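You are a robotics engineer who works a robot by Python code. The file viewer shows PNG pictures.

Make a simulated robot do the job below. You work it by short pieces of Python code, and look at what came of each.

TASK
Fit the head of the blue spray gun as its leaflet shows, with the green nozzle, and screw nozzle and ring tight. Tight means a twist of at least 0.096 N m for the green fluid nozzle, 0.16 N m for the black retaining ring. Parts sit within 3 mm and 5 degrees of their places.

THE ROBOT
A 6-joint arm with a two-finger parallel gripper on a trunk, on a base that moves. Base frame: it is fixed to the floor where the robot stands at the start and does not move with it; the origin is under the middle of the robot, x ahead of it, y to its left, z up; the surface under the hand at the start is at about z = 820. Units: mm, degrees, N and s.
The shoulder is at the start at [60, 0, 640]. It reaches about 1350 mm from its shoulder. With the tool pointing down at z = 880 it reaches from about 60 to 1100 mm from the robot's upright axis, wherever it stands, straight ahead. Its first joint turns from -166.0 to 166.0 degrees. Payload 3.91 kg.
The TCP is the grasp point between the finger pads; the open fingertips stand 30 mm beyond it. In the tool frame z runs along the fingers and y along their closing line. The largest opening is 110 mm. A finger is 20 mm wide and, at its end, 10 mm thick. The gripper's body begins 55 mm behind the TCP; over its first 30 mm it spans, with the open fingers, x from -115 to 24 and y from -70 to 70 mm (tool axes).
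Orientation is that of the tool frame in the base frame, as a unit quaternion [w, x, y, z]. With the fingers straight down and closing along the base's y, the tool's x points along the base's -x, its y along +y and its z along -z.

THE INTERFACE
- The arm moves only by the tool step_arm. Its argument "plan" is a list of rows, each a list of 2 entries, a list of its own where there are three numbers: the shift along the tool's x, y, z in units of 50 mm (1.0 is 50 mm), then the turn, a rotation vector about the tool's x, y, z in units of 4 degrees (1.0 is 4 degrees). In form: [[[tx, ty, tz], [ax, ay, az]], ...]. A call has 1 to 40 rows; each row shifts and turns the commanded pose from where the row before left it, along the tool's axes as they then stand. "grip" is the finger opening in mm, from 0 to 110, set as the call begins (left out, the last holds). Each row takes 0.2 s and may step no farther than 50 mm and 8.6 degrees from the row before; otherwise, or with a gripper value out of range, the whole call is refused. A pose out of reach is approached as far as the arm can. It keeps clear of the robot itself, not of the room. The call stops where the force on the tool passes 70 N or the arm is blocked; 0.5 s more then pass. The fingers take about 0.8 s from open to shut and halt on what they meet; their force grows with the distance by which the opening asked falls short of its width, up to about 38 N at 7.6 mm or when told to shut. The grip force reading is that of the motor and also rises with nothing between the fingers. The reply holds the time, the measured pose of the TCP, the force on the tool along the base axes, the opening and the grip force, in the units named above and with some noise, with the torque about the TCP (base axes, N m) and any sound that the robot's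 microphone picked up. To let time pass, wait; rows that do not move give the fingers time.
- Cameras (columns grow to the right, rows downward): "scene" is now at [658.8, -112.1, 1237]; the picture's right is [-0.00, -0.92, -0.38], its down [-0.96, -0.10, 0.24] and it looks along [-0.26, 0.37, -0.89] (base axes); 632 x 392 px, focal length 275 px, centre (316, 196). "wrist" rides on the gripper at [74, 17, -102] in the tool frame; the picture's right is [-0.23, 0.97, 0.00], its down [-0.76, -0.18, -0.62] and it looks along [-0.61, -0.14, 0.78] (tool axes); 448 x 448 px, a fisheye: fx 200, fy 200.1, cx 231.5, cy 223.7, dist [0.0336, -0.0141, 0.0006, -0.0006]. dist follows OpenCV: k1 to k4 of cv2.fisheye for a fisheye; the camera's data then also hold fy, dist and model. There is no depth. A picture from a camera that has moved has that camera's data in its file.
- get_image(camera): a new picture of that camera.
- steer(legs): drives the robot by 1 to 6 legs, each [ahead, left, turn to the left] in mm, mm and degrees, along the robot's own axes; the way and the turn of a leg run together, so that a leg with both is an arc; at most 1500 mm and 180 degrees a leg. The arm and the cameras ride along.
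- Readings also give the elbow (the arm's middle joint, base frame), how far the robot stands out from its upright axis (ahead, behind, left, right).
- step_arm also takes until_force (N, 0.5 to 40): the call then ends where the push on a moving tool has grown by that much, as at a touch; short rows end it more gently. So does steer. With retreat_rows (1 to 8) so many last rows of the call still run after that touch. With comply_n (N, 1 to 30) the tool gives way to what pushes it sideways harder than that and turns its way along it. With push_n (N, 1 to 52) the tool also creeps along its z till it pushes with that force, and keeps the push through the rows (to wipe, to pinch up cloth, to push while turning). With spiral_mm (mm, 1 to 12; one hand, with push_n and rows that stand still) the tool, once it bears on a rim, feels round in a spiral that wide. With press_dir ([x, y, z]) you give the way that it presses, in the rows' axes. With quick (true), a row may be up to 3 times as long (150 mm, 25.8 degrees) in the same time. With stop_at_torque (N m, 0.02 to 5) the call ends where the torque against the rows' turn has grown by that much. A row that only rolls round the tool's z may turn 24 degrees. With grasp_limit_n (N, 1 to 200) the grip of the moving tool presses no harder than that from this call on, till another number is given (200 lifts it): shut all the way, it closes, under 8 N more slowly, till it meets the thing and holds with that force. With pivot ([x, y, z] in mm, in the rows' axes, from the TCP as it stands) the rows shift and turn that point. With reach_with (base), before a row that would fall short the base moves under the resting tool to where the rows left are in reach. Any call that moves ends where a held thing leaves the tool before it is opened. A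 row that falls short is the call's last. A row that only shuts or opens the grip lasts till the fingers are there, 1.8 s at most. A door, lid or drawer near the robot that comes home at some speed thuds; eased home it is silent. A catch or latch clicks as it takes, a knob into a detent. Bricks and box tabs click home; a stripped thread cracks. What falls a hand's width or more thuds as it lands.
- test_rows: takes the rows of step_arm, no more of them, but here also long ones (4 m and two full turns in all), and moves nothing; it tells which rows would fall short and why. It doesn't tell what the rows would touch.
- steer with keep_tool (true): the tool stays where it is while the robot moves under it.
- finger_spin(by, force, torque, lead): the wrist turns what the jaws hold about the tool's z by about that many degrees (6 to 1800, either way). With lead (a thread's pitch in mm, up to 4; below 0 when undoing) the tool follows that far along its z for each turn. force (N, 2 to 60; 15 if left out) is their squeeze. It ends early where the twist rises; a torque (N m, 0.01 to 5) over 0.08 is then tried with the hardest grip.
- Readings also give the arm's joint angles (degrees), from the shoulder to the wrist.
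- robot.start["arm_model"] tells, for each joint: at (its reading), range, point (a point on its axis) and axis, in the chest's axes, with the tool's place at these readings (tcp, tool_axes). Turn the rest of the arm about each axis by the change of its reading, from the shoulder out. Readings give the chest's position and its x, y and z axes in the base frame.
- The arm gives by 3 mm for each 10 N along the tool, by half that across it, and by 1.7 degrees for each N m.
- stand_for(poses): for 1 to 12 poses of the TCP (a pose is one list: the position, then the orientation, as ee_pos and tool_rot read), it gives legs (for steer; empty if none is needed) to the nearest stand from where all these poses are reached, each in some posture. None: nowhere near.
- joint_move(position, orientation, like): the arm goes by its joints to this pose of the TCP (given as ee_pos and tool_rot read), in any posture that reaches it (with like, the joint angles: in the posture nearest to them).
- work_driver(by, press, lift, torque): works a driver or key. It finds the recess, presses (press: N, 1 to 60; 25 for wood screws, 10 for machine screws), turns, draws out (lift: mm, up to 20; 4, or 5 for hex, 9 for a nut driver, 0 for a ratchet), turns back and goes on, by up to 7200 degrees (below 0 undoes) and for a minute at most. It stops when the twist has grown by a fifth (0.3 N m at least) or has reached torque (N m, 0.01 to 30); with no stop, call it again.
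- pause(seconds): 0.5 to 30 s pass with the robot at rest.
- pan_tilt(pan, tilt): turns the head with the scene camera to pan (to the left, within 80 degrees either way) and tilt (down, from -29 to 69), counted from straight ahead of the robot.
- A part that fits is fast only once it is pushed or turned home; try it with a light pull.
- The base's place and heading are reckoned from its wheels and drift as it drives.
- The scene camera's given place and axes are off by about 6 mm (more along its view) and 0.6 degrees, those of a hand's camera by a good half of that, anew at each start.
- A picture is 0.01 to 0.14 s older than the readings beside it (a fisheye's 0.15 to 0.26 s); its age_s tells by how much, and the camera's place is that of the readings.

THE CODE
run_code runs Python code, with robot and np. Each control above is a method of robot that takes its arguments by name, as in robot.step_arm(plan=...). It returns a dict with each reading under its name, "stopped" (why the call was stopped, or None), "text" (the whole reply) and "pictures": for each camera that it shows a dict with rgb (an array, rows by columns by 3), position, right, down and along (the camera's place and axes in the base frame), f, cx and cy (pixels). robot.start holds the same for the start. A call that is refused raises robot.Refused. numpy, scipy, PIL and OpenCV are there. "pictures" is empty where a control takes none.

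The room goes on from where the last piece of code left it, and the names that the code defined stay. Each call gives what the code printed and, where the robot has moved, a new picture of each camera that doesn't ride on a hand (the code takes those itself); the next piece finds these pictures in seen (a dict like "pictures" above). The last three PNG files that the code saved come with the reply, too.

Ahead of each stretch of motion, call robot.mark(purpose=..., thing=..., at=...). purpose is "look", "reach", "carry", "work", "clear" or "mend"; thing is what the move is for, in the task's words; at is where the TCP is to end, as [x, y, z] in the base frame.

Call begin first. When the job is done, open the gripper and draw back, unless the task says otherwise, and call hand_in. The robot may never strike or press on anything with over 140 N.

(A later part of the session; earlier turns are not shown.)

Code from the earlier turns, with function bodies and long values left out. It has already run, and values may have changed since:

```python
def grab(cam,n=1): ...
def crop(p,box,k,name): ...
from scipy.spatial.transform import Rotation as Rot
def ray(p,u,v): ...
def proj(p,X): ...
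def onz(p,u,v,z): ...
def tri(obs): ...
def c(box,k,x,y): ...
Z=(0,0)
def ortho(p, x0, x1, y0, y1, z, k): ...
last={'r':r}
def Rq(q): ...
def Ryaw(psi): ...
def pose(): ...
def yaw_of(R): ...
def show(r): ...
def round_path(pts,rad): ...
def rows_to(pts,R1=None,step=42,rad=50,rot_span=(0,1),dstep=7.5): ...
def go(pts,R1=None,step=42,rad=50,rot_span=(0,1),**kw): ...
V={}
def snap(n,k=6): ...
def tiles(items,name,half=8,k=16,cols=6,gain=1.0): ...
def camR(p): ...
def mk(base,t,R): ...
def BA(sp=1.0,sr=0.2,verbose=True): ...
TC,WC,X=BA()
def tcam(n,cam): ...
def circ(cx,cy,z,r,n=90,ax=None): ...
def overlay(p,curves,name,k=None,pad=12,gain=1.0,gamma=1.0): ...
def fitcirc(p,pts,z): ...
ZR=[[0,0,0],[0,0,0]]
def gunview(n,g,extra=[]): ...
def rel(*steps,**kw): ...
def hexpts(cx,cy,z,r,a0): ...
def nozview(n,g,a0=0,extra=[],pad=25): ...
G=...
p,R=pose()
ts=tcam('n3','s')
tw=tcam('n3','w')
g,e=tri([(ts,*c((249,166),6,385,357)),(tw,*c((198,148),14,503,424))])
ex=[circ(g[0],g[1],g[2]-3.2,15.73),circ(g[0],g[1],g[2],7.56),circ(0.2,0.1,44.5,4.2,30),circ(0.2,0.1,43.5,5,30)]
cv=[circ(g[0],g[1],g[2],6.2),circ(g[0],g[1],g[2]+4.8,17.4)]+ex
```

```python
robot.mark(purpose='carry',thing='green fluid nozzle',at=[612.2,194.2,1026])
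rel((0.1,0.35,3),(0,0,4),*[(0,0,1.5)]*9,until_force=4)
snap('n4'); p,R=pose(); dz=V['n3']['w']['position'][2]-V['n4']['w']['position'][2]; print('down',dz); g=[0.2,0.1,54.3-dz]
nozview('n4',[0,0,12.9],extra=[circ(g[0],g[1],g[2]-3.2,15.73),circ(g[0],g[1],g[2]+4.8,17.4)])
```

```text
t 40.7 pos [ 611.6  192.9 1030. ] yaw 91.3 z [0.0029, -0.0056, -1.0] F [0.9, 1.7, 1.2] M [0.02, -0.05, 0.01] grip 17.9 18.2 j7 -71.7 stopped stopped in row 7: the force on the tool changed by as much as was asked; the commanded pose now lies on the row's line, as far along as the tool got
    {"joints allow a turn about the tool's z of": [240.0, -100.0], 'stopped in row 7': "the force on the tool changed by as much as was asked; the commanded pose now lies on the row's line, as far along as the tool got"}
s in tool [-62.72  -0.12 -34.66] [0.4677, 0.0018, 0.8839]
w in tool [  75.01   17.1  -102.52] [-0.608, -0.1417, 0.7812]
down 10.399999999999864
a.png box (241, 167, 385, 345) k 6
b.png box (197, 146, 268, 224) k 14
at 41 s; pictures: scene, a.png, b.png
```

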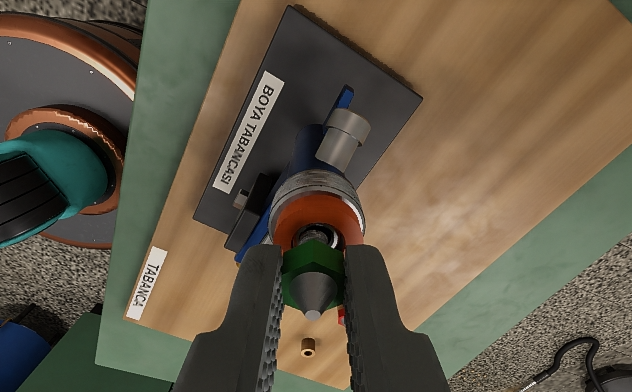

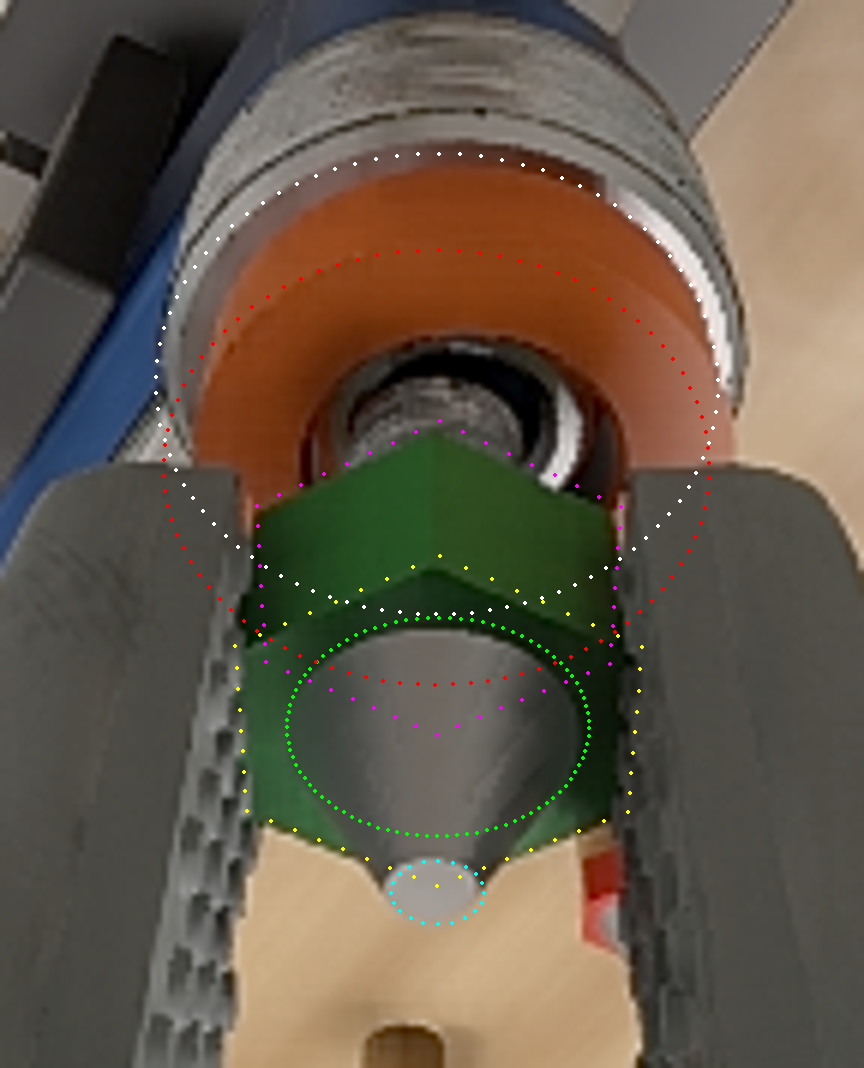

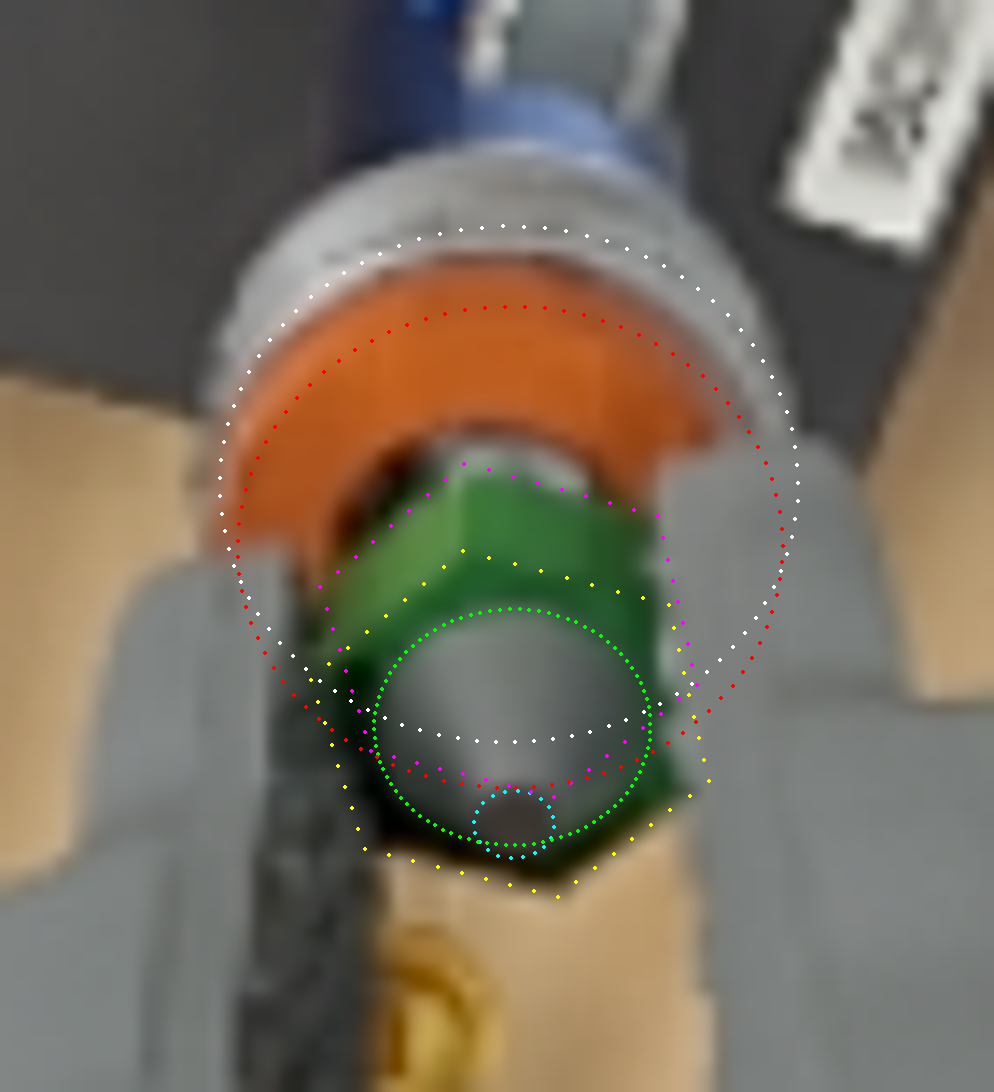

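```python
robot.mark(purpose='carry',thing='green fluid nozzle',at=[612.4,193.6,1026])
rel((-0.5,-0.7,0.2),*[(0,0,1.0)]*9,until_force=5)
snap('n5'); p,R=pose(); dz=V['n3']['w']['position'][2]-V['n5']['w']['position'][2]; print('down',dz); g=[0.2,0.1,54.3-dz]
nozview('n5',[0,0,12.9],extra=[circ(g[0],g[1],g[2]-3.2,15.73),circ(g[0],g[1],g[2]+4.8,17.4)])
for n in ('n3','n4','n5'): print(V[n]['w']['position'],V[n]['s']['position'])
```

```text
t 42.5 pos [ 612.4  194.5 1025.6] yaw 91.3 z [0.0029, -0.0056, -1.0] F [0.3, 1.0, -1.5] M [0.06, -0.03, 0.0] grip 17.9 17.3 j7 -71.6 stopped stopped in row 7: the force on the tool changed by as much as was asked; the commanded pose now lies on the row's line, as far along as the tool got
    {"joints allow a turn about the tool's z of": [240.0, -100.0], 'stopped in row 7': "the force on the tool changed by as much as was asked; the commanded pose now lies on the row's line, as far along as the tool got"}
s in tool [-62.32  -0.21 -33.55] [0.4684, 0.0019, 0.8835]
w in tool [  74.73   16.1  -102.32] [-0.6065, -0.1418, 0.7825]
down 15.0
a.png box (239, 173, 387, 345) k 6
b.png box (196, 148, 269, 224) k 14
[ 597.4  120.7 1143.3] [ 611.7  256.8 1073.6]
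[ 595.9  118.1 1132.9] [ 610.2  255.8 1064.3]
[ 597.7  120.  1128.3] [ 611.1  257.  1058.8]
at 43 s; pictures: scene, a.png, b.png
```

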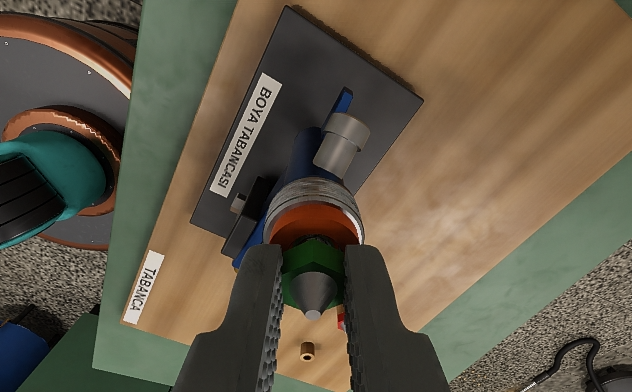

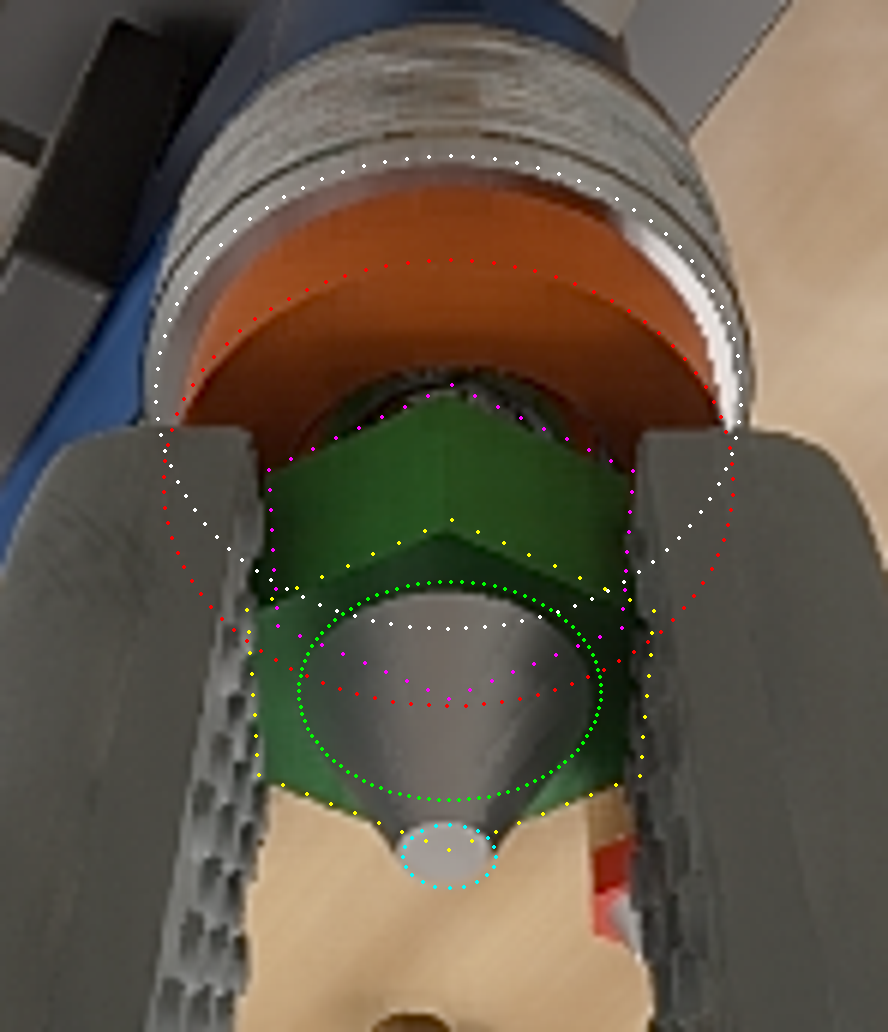

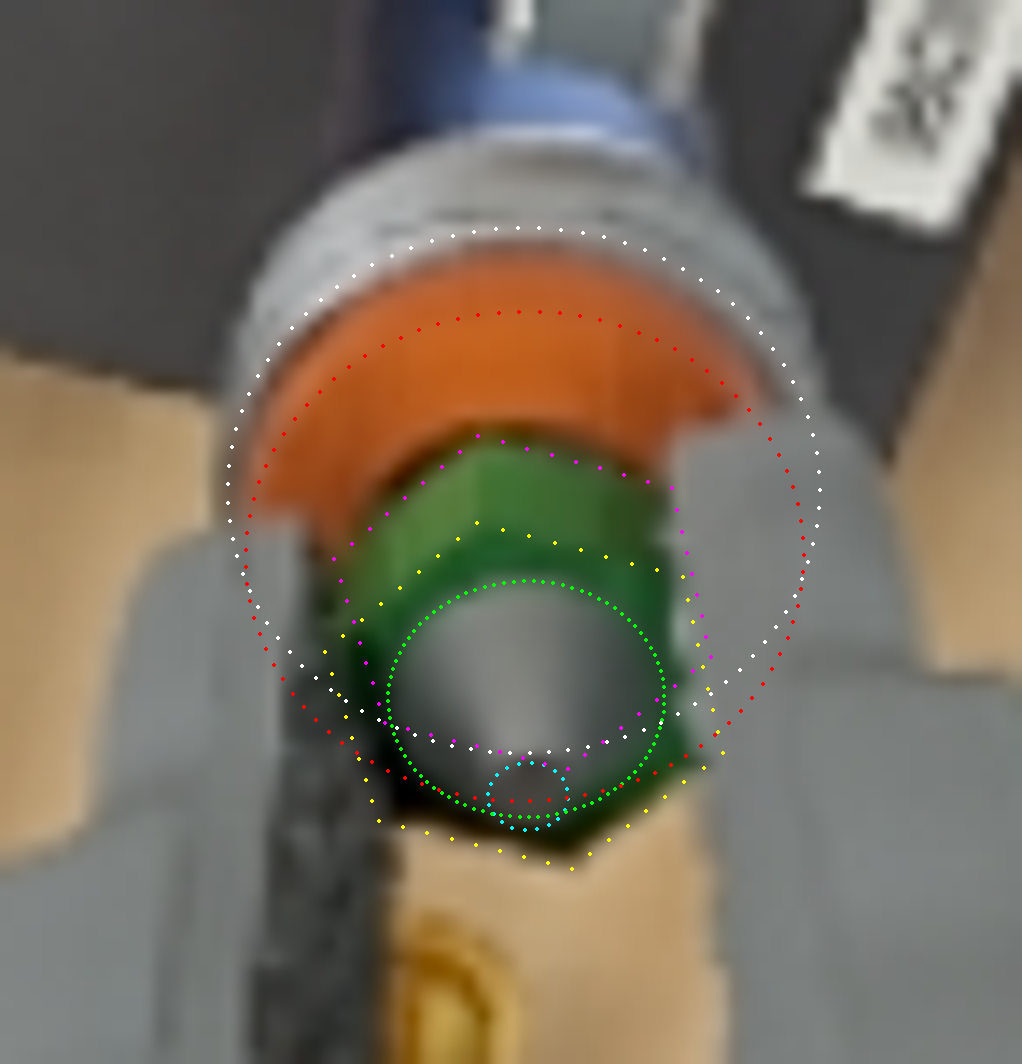

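```python
robot.mark(purpose='work',thing='green fluid nozzle',at=[612.4,194.3,1021.5])
st=[(0,0,0,a) for a in [10]+[20]*10+[10]]
print(robot.test_rows(plan=[[[0,0,0],[0,0,s[3]/4]] for s in st])['text'])
rel(*st,push_n=4,stop_at_torque=0.14)
snap('n6'); dz=V['n3']['w']['position'][2]-V['n6']['w']['position'][2]; print('down',dz); g=[0.2,0.1,54.3-dz]
nozview('n6',[0,0,12.9],extra=[circ(g[0],g[1],g[2]-3.2,15.73),circ(g[0],g[1],g[2]+4.8,17.4)])
```

```text
every row is in reach
t 46.1 pos [ 611.9  195.1 1024.5] yaw -128.5 z [0.0026, -0.0054, -1.0] F [2.3, -0.5, 2.5] M [0.0, -0.04, -0.01] grip 17.9 17.8 j7 148.1 stopped None
    {"joints allow a turn about the tool's z of": [20.0, -320.0]}
s in tool [-62.64   0.7  -34.03] [0.4676, -0.0005, 0.884]
w in tool [  72.12   19.17 -101.69] [-0.6074, -0.1426, 0.7814]
down 17.200000000000045
a.png box (238, 176, 388, 345) k 6
b.png box (196, 149, 269, 224) k 14
at 46 s; pictures: scene, a.png, b.png
```

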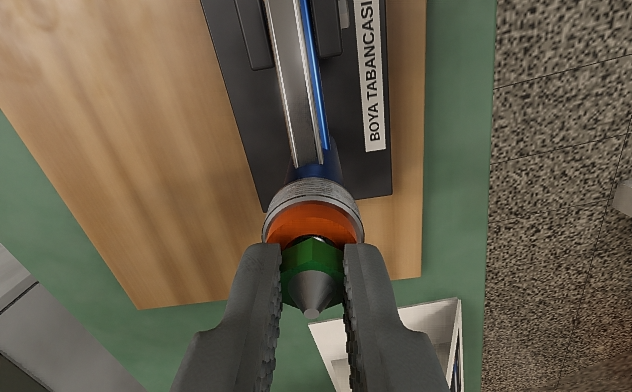

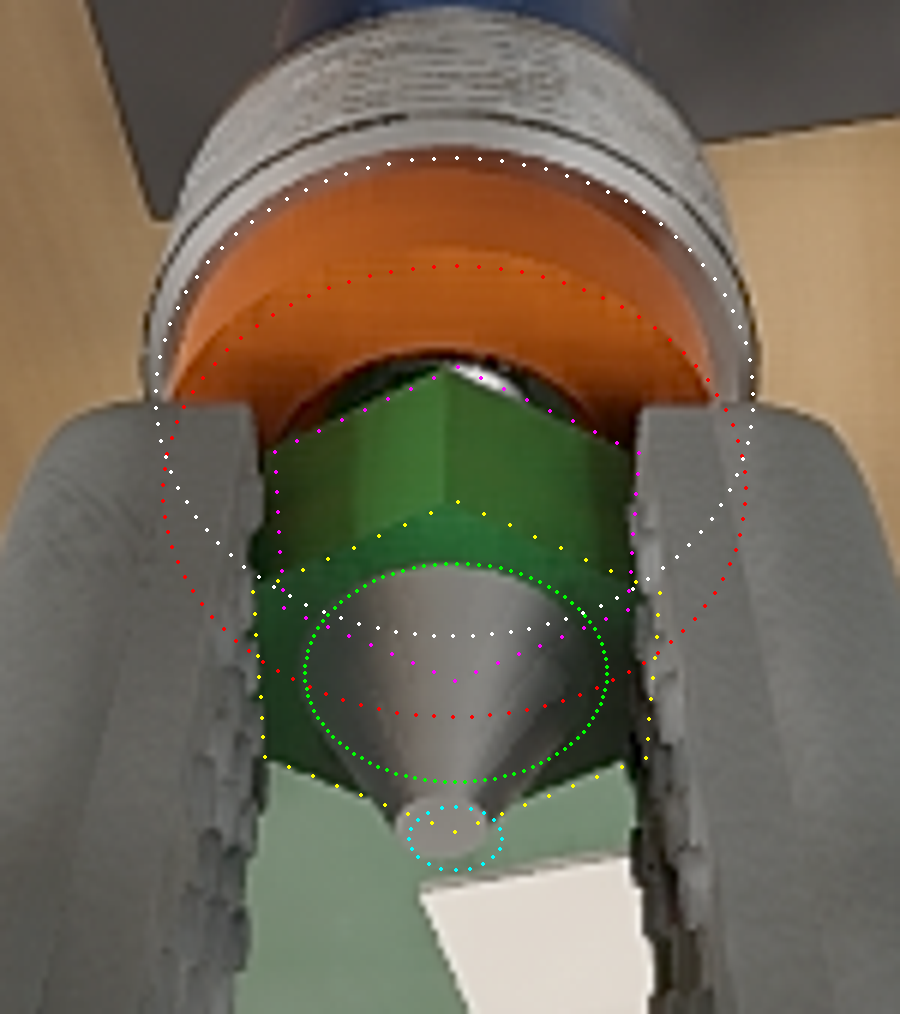

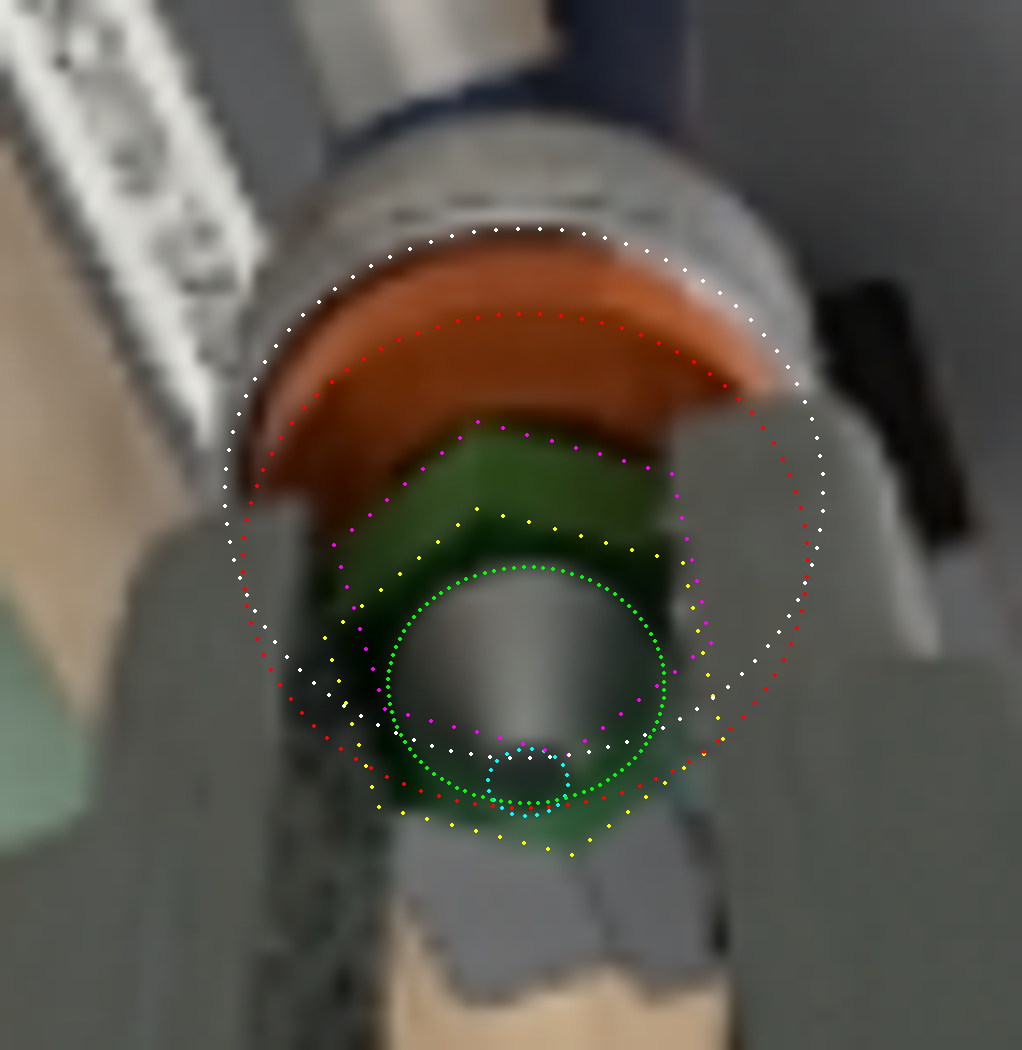

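```python
robot.mark(purpose='work',thing='green fluid nozzle',at=[612.4,194.3,1021.5])
r=show(robot.finger_spin(by=1260,force=20,torque=0.16,lead=1.25)); print(r['text'])
snap('n7'); dz=V['n3']['p'][2]-V['n7']['p'][2]; print('down',dz); g=[0.2,0.1,54.3-dz]
nozview('n7',[0,0,12.9],extra=[circ(g[0],g[1],g[2]-3.2,15.73),circ(g[0],g[1],g[2]+4.8,17.4)])
```

```text
t 104.3 pos [ 613.3  194.4 1021.2] yaw -44.9 z [-0.02, 0.0039, -0.9998] F [0.5, -0.3, -0.5] M [0.0, -0.01, -0.03] grip 28.7 0.1 j7 64.1 stopped the twist at the wrist rose to the torque asked for
    {'mean force': [-0.22, 0.02, 0.54], 'fingers rolled': 1235.0, 'strokes': 9}
clock: 104.3
ee_pos: [613.3, 194.4, 1021.2]
tool_rot: [-0.01, 0.382, 0.924, -0.002]
ft_force: [0.5, -0.3, -0.5]
mean force: [-0.22, 0.02, 0.54]
moment: [0.0, -0.01, -0.03]
grip_width: 28.7
gripper_force: 0.1
joint angles: [-19.2, -0.9, 0.0, 96.3, 0.6, 85.5, 64.1]
elbow: [95.4, 13.6, 1235.4]
robot x, y, heading: [2.6, 0.6, 0.3]
stands out: [717.0, 305.0, 305.0, 305.0]
chest position: [62.2, 0.4, 640.5]
chest axes: [[1.0, 0.0, -0.0028], [0.0, 1.0, -0.0006], [0.0028, 0.0006, 1.0]]
head pan, tilt: [0.0, 27.9]
fingers rolled: 1235.0
strokes: 9
stopped: the twist at the wrist rose to the torque asked for
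s in tool [-61.68  -0.16 -32.45] [0.4696, -0.0009, 0.8829]
w in tool [  72.68   17.47 -100.69] [-0.6069, -0.1429, 0.7818]
down 19.0
a.png box (237, 179, 388, 345) k 6
b.png box (196, 150, 269, 224) k 14
at 104 s; pictures: scene, a.png, b.png
```

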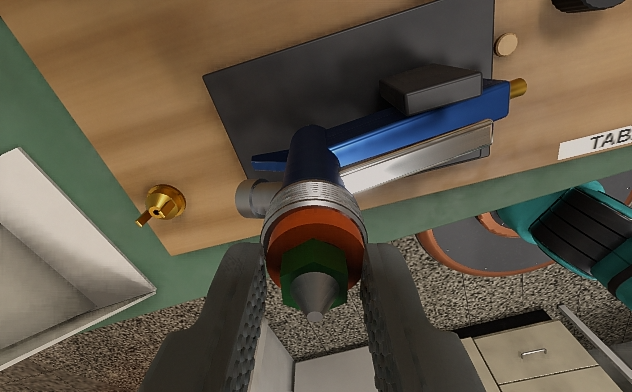

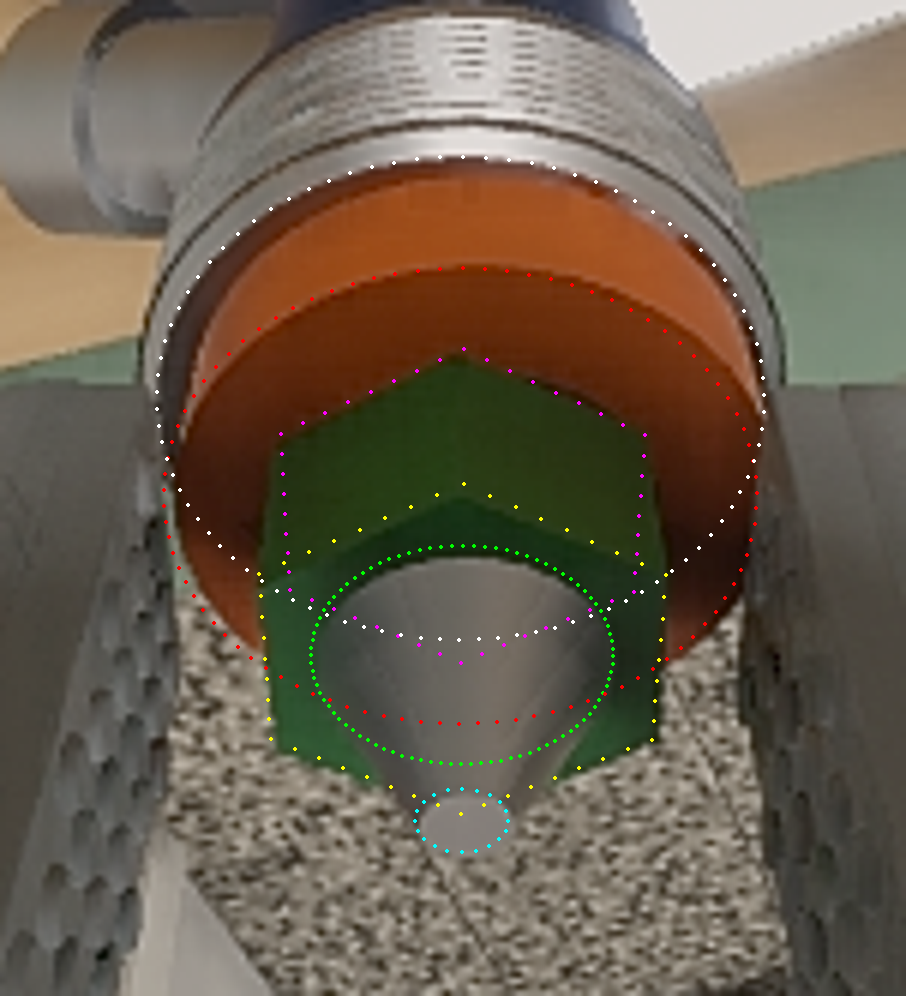

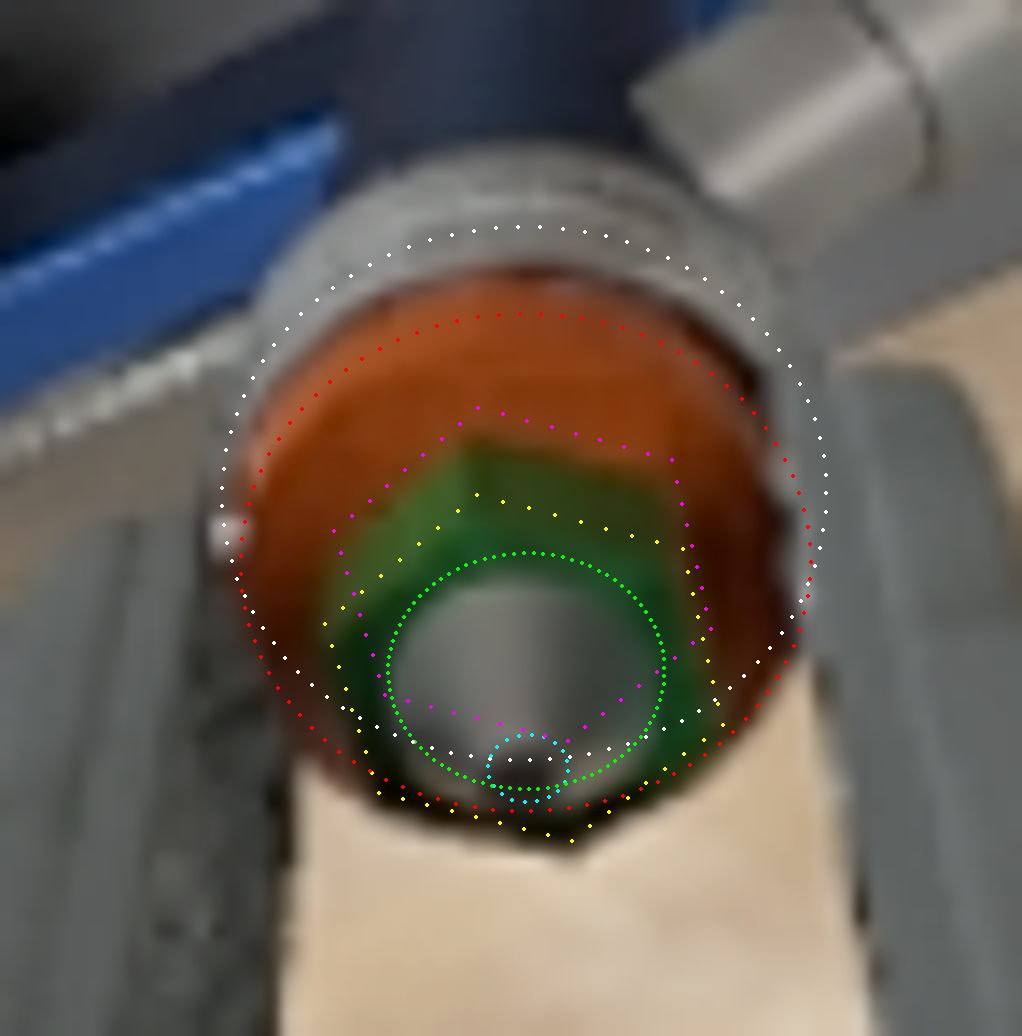

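```python
def wcam(n,cam):
    t=tcam(n,cam); p,R=V[n]['p'],V[n]['R']; return mk(t,p+R.apply(t['position']),R*camR(t))
WC['n7s']=wcam('n7','s'); WC['n7w']=wcam('n7','w')
Cp=np.array([657,338,850.])
vs=['S0','S1','pw','W2','n7s','n7w']
ctr={v:proj(WC[v],Cp) for v in vs}; print(ctr)
tiles([(v,WC[v],ctr[v]) for v in vs],'a.png',half=28,k=10,cols=3)
crop(V['n7']['w'],(0,0,448,300),4,'b.png')
for n in ('pl1','pl2'): print(n,proj(WC['n7s'],X[n]))
```

```text
{'S0': array([170.22, 118.66]), 'S1': array([350.86, 206.44]), 'pw': array([238.8 , 216.03]), 'W2': array([ 87.52, 183.16]), 'n7s': array([159.79, 213.03]), 'n7w': array([320.43,  79.63])}
pl1 [490.28 -14.88]
pl2 [202.99  77.49]
at 104 s; pictures: a.png, b.png
```

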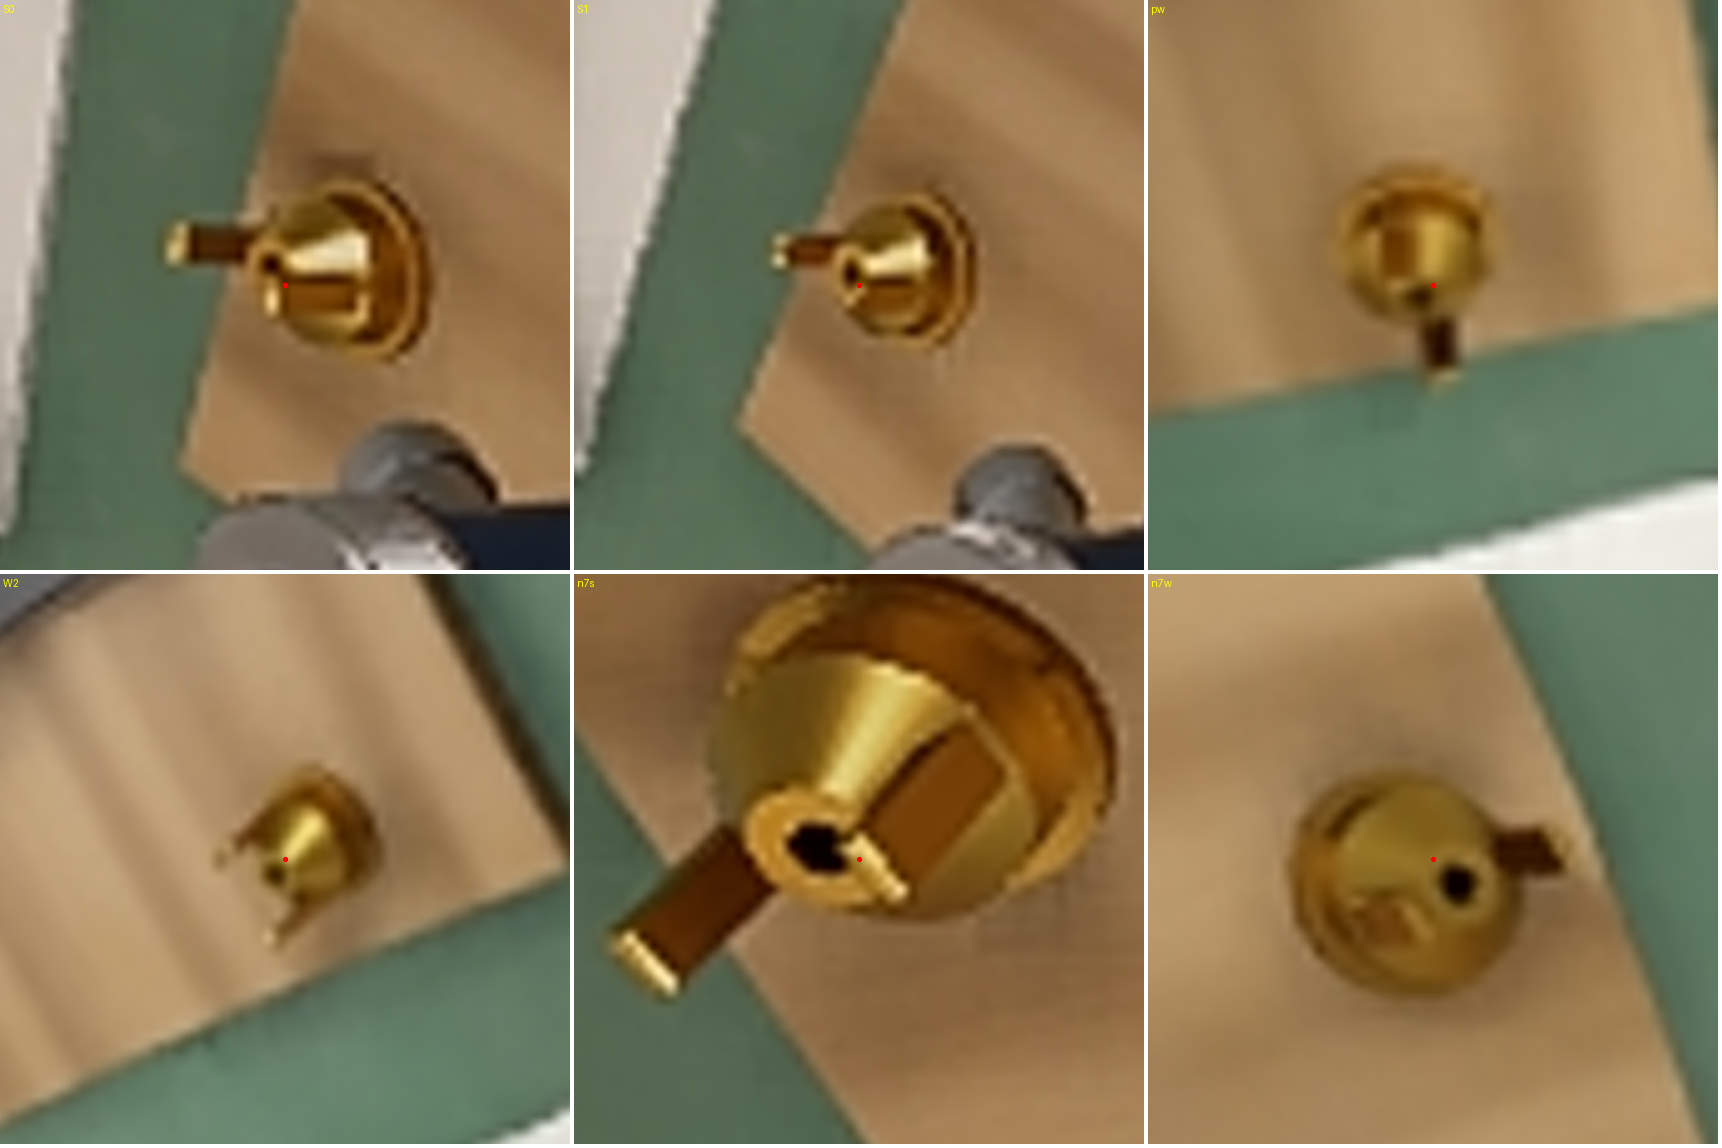

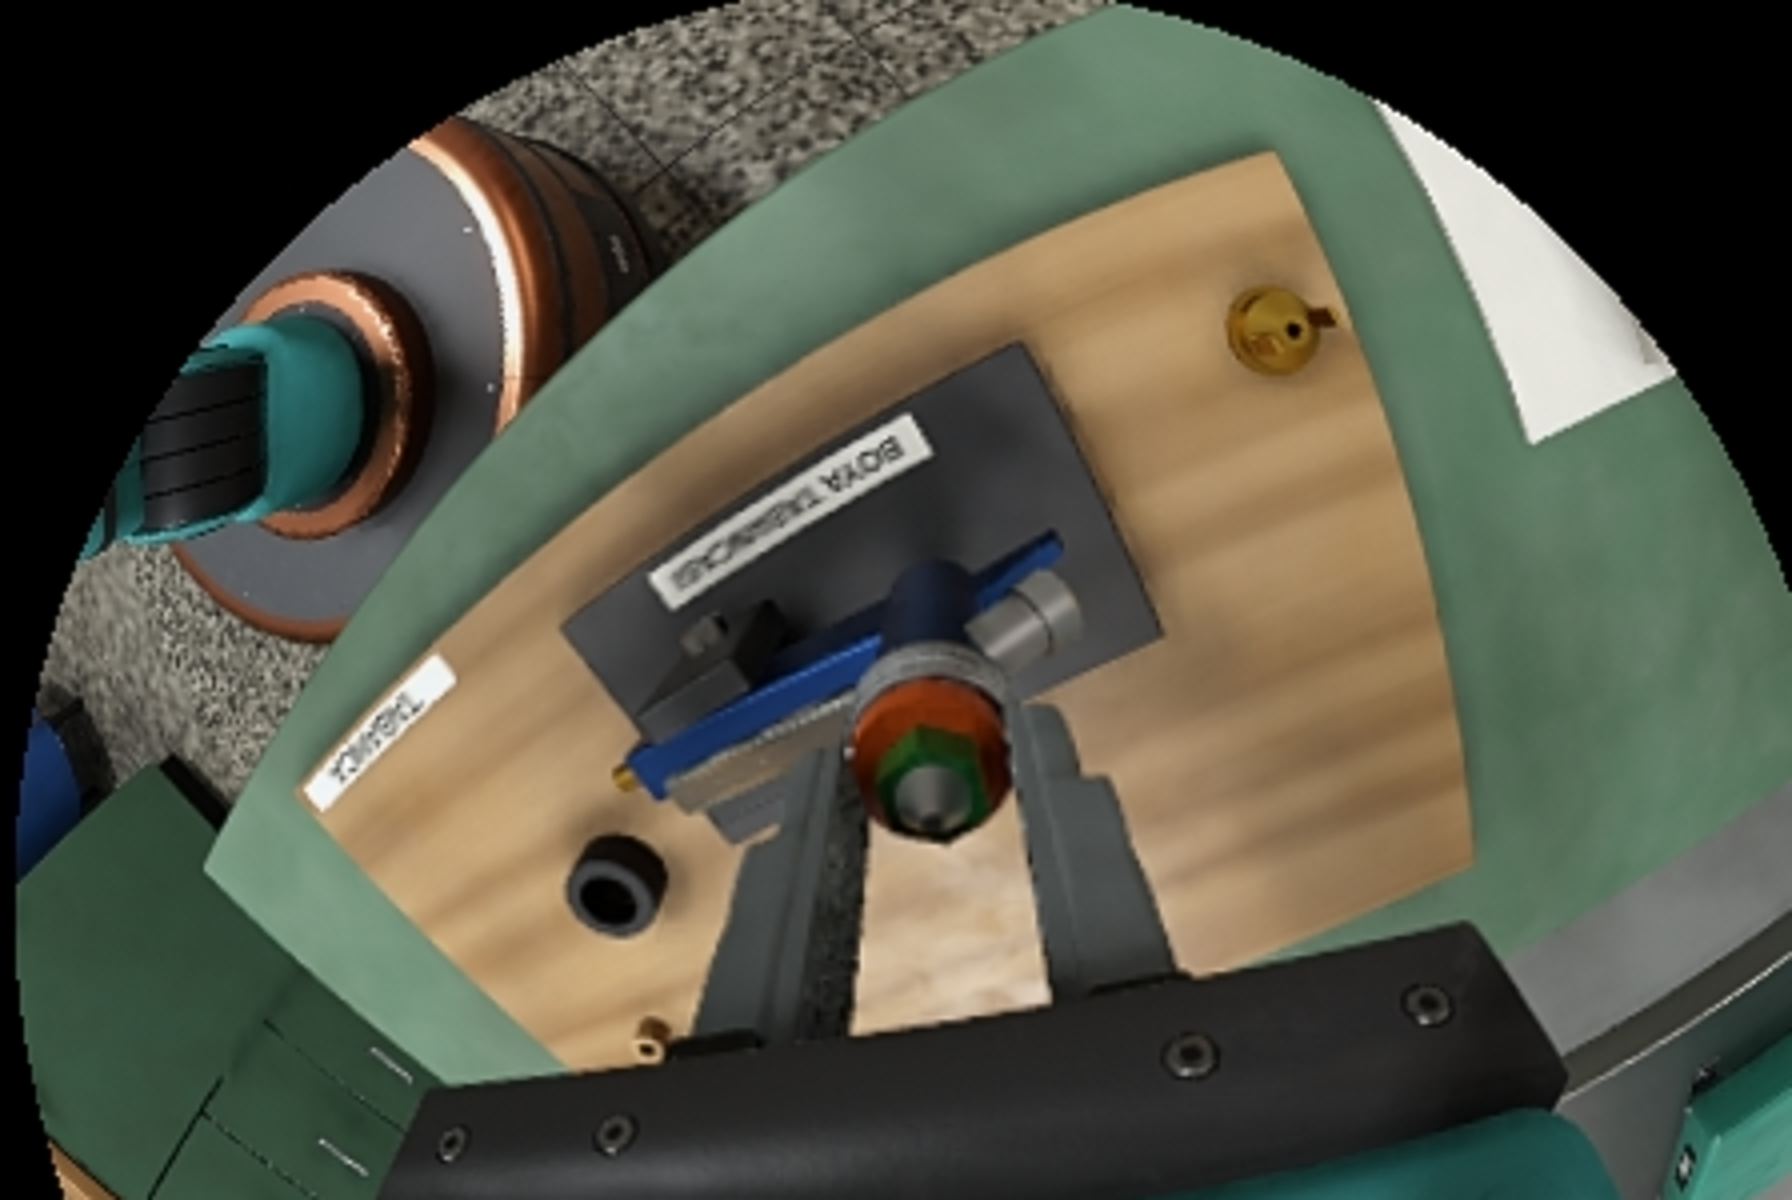

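```python
def tp(v,x,y):
    i=vs.index(v); return (WC[v],*(ctr[v]+(np.array([x-(i%3)*574-285,y-(i//3)*574-285]))/10))
hole,e=tri([tp('S0',270,264),tp('S1',851,274),tp('pw',1420,297),tp('W2',276,875),tp('n7s',817,846),tp('n7w',1458,884)]); print(hole,np.round(e,1))
h1,e=tri([tp('S0',177,245),tp('S1',780,252),tp('pw',1441,378),tp('W2',270,938),tp('n7s',645,962),tp('n7w',1562,848)]); print(h1,np.round(e,1))
h2,e=tri([tp('S0',272,298),tp('W2',224,860),tp('n7s',878,866)]); print(h2,np.round(e,1))
z=(h1[2]+h2[2])/2; d=onz(*tp('n7s',645,962),z)-onz(*tp('n7s',878,866),z); print(d,np.linalg.norm(d),np.degrees(np.arctan2(d[1],d[0])))
ef=onz(WC['n7s'],157,291,822); print('easel front',ef,onz(WC['n7w'],*c(Z,4,1530,445),822),onz(WC['S1'],*c(Z,3,970,676),822),onz(WC['S1'],*c(Z,3,1032,460),822))
print('easel top',tri([(WC['W2'],*c(Z,3,153,890)),(WC['S1'],*c(Z,3,690,482))]))
cv=[circ(hole[0],hole[1],831,17),circ(hole[0],hole[1],834,17),circ(hole[0],hole[1],844,14),circ(hole[0],hole[1],hole[2],6,30)]
overlay(WC['n7s'],cv,'a.png')
```

```text
[660.28 337.6  852.4 ] [0.6 0.9 0.7 0.8 0.3 1. ]
[664.25 347.11 864.56] [0.5 0.3 0.5 0.7 0.6 0.8]
[655.56 327.48 862.31] [0.8 1.3 0.9]
[ 8.61 22.1   0.  ] 23.713420727984783 68.72001630556925
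easel front [601.95 463.56 822.  ] [781.33 389.03 822.  ] [604.62 464.5  822.  ] [779.4  390.44 822.  ]
easel top (array([ 741.85,  406.34, 1084.43]), [2.740687844646536, 2.740687844646369])
a.png box (131, 171, 197, 231) k 16
at 104 s; pictures: a.png
```

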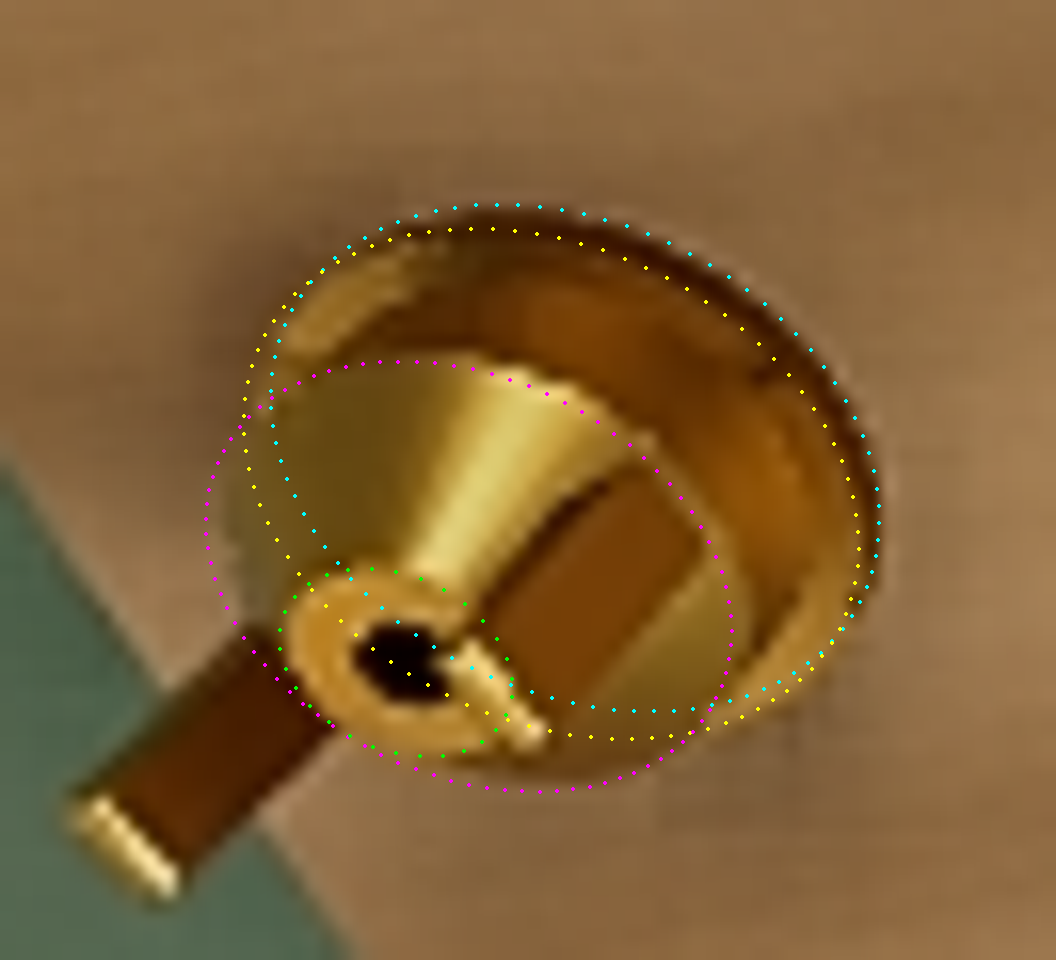

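```python
tw=TC['ow']
for uv in [(228,1085),(1262,1030),(280,935),(1185,840),(275,918),(1190,795)]:
    o,d=ray(tw,*c(Z,3,*uv)); print(uv,[o+d*(x-o[0])/d[0] for x in (24,15)])
Cp=np.array([660.2,337.6,831.])
p,R=pose()
rows=rows_to([p+[0,0,50],[Cp[0],Cp[1]-2,1062],[Cp[0],Cp[1],908]],Ryaw(-22),rad=45,rot_span=(0.08,0.5),step=36)
print(robot.test_rows(plan=rows)['text'])
q=p.copy();Rr=R
for a,b in rows:
    q=q+Rr.apply(np.array(a)*50); Rr=Rr*Rot.from_rotvec(np.radians(np.array(b)*4)); print(q,round(yaw_of(Rr)))
```

```text
(228, 1085) [array([ 24.  , -50.98, -98.33]), array([ 15.  , -63.  , -97.45])]
(1262, 1030) [array([ 24.  ,  51.96, -99.5 ]), array([ 15.  ,  58.37, -98.84])]
(280, 935) [array([ 24.  , -50.88, -76.82]), array([ 15.  , -62.89, -72.1 ])]
(1185, 840) [array([ 24.  ,  53.03, -78.89]), array([ 15.  ,  59.63, -74.54])]
(275, 918) [array([ 24.  , -53.39, -74.27]), array([ 15.  , -65.84, -69.09])]
(1190, 795) [array([ 24.  ,  56.58, -74.12]), array([ 15.  ,  63.81, -68.92])]
every row is in reach
[ 613.3  194.4 1027.9] -45
[ 613.8   195.89 1047.85] -45
[ 621.57  219.3  1067.6 ] -39
[ 632.1   251.   1067.51] -33
[ 642.64  282.73 1065.44] -28
[ 652.96  313.84 1059.73] -22
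[ 659.48  333.78 1035.05] -22
[ 660.2   336.38 1001.79] -22
[660.2  336.82 968.29] -22
[660.2  337.25 934.8 ] -22
[660.2  337.51 914.7 ] -22
[660.2 337.6 908. ] -22
at 104 s; pictures: scene
```

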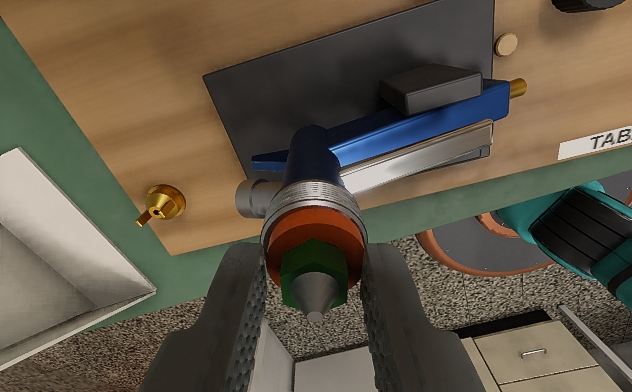

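```python
robot.mark(purpose='reach',thing='brass air cap',at=[660.2,337.6,866])
show(robot.step_arm(plan=rows+[ZR],grip=42))
snap('c1')
def hornpts(g,a,h=33,r=11.9):
    u=np.array([np.cos(np.radians(a)),np.sin(np.radians(a)),0]); v=np.array([-u[1],u[0],0]); g=np.array(g,float)
    return np.vstack([[g+s*r*u+t*v-[0,0,h] for t in np.linspace(-3.5,3.5,5)] for s in (1,-1)])
def capview(n,g,a=90,extra=[],pad=25):
    cv=[circ(g[0],g[1],g[2],16.7),circ(g[0],g[1],g[2]-12,14),circ(g[0],g[1],g[2]-21.5,6,40),hornpts(g,a)]+extra
    overlay(tcam(n,'s'),cv,'a.png',gamma=.8,pad=pad); overlay(tcam(n,'w'),cv,'b.png',pad=15,gamma=.8)
p,R=pose(); g=R.inv().apply(Cp-p); print(g); capview('c1',g)
```

```text
t 107.2 pos [660.8 337.9 907.7] yaw -21.7 z [0.0059, -0.0011, -1.0] F [0.5, 0.7, 0.3] M [-0.04, 0.01, 0.02] grip 42.0 0.2 j7 51.2 stopped None
    {"joints allow a turn about the tool's z of": [120.0, -220.0]}
s in tool [-61.87   0.01 -33.64] [0.4725, -0.0003, 0.8813]
w in tool [  72.58   16.65 -102.91] [-0.6037, -0.143, 0.7842]
[ 0.9  -0.59 76.7 ]
a.png box (253, 140, 376, 276) k 8
b.png box (199, 136, 264, 204) k 16
at 107 s; pictures: scene, a.png, b.png
```

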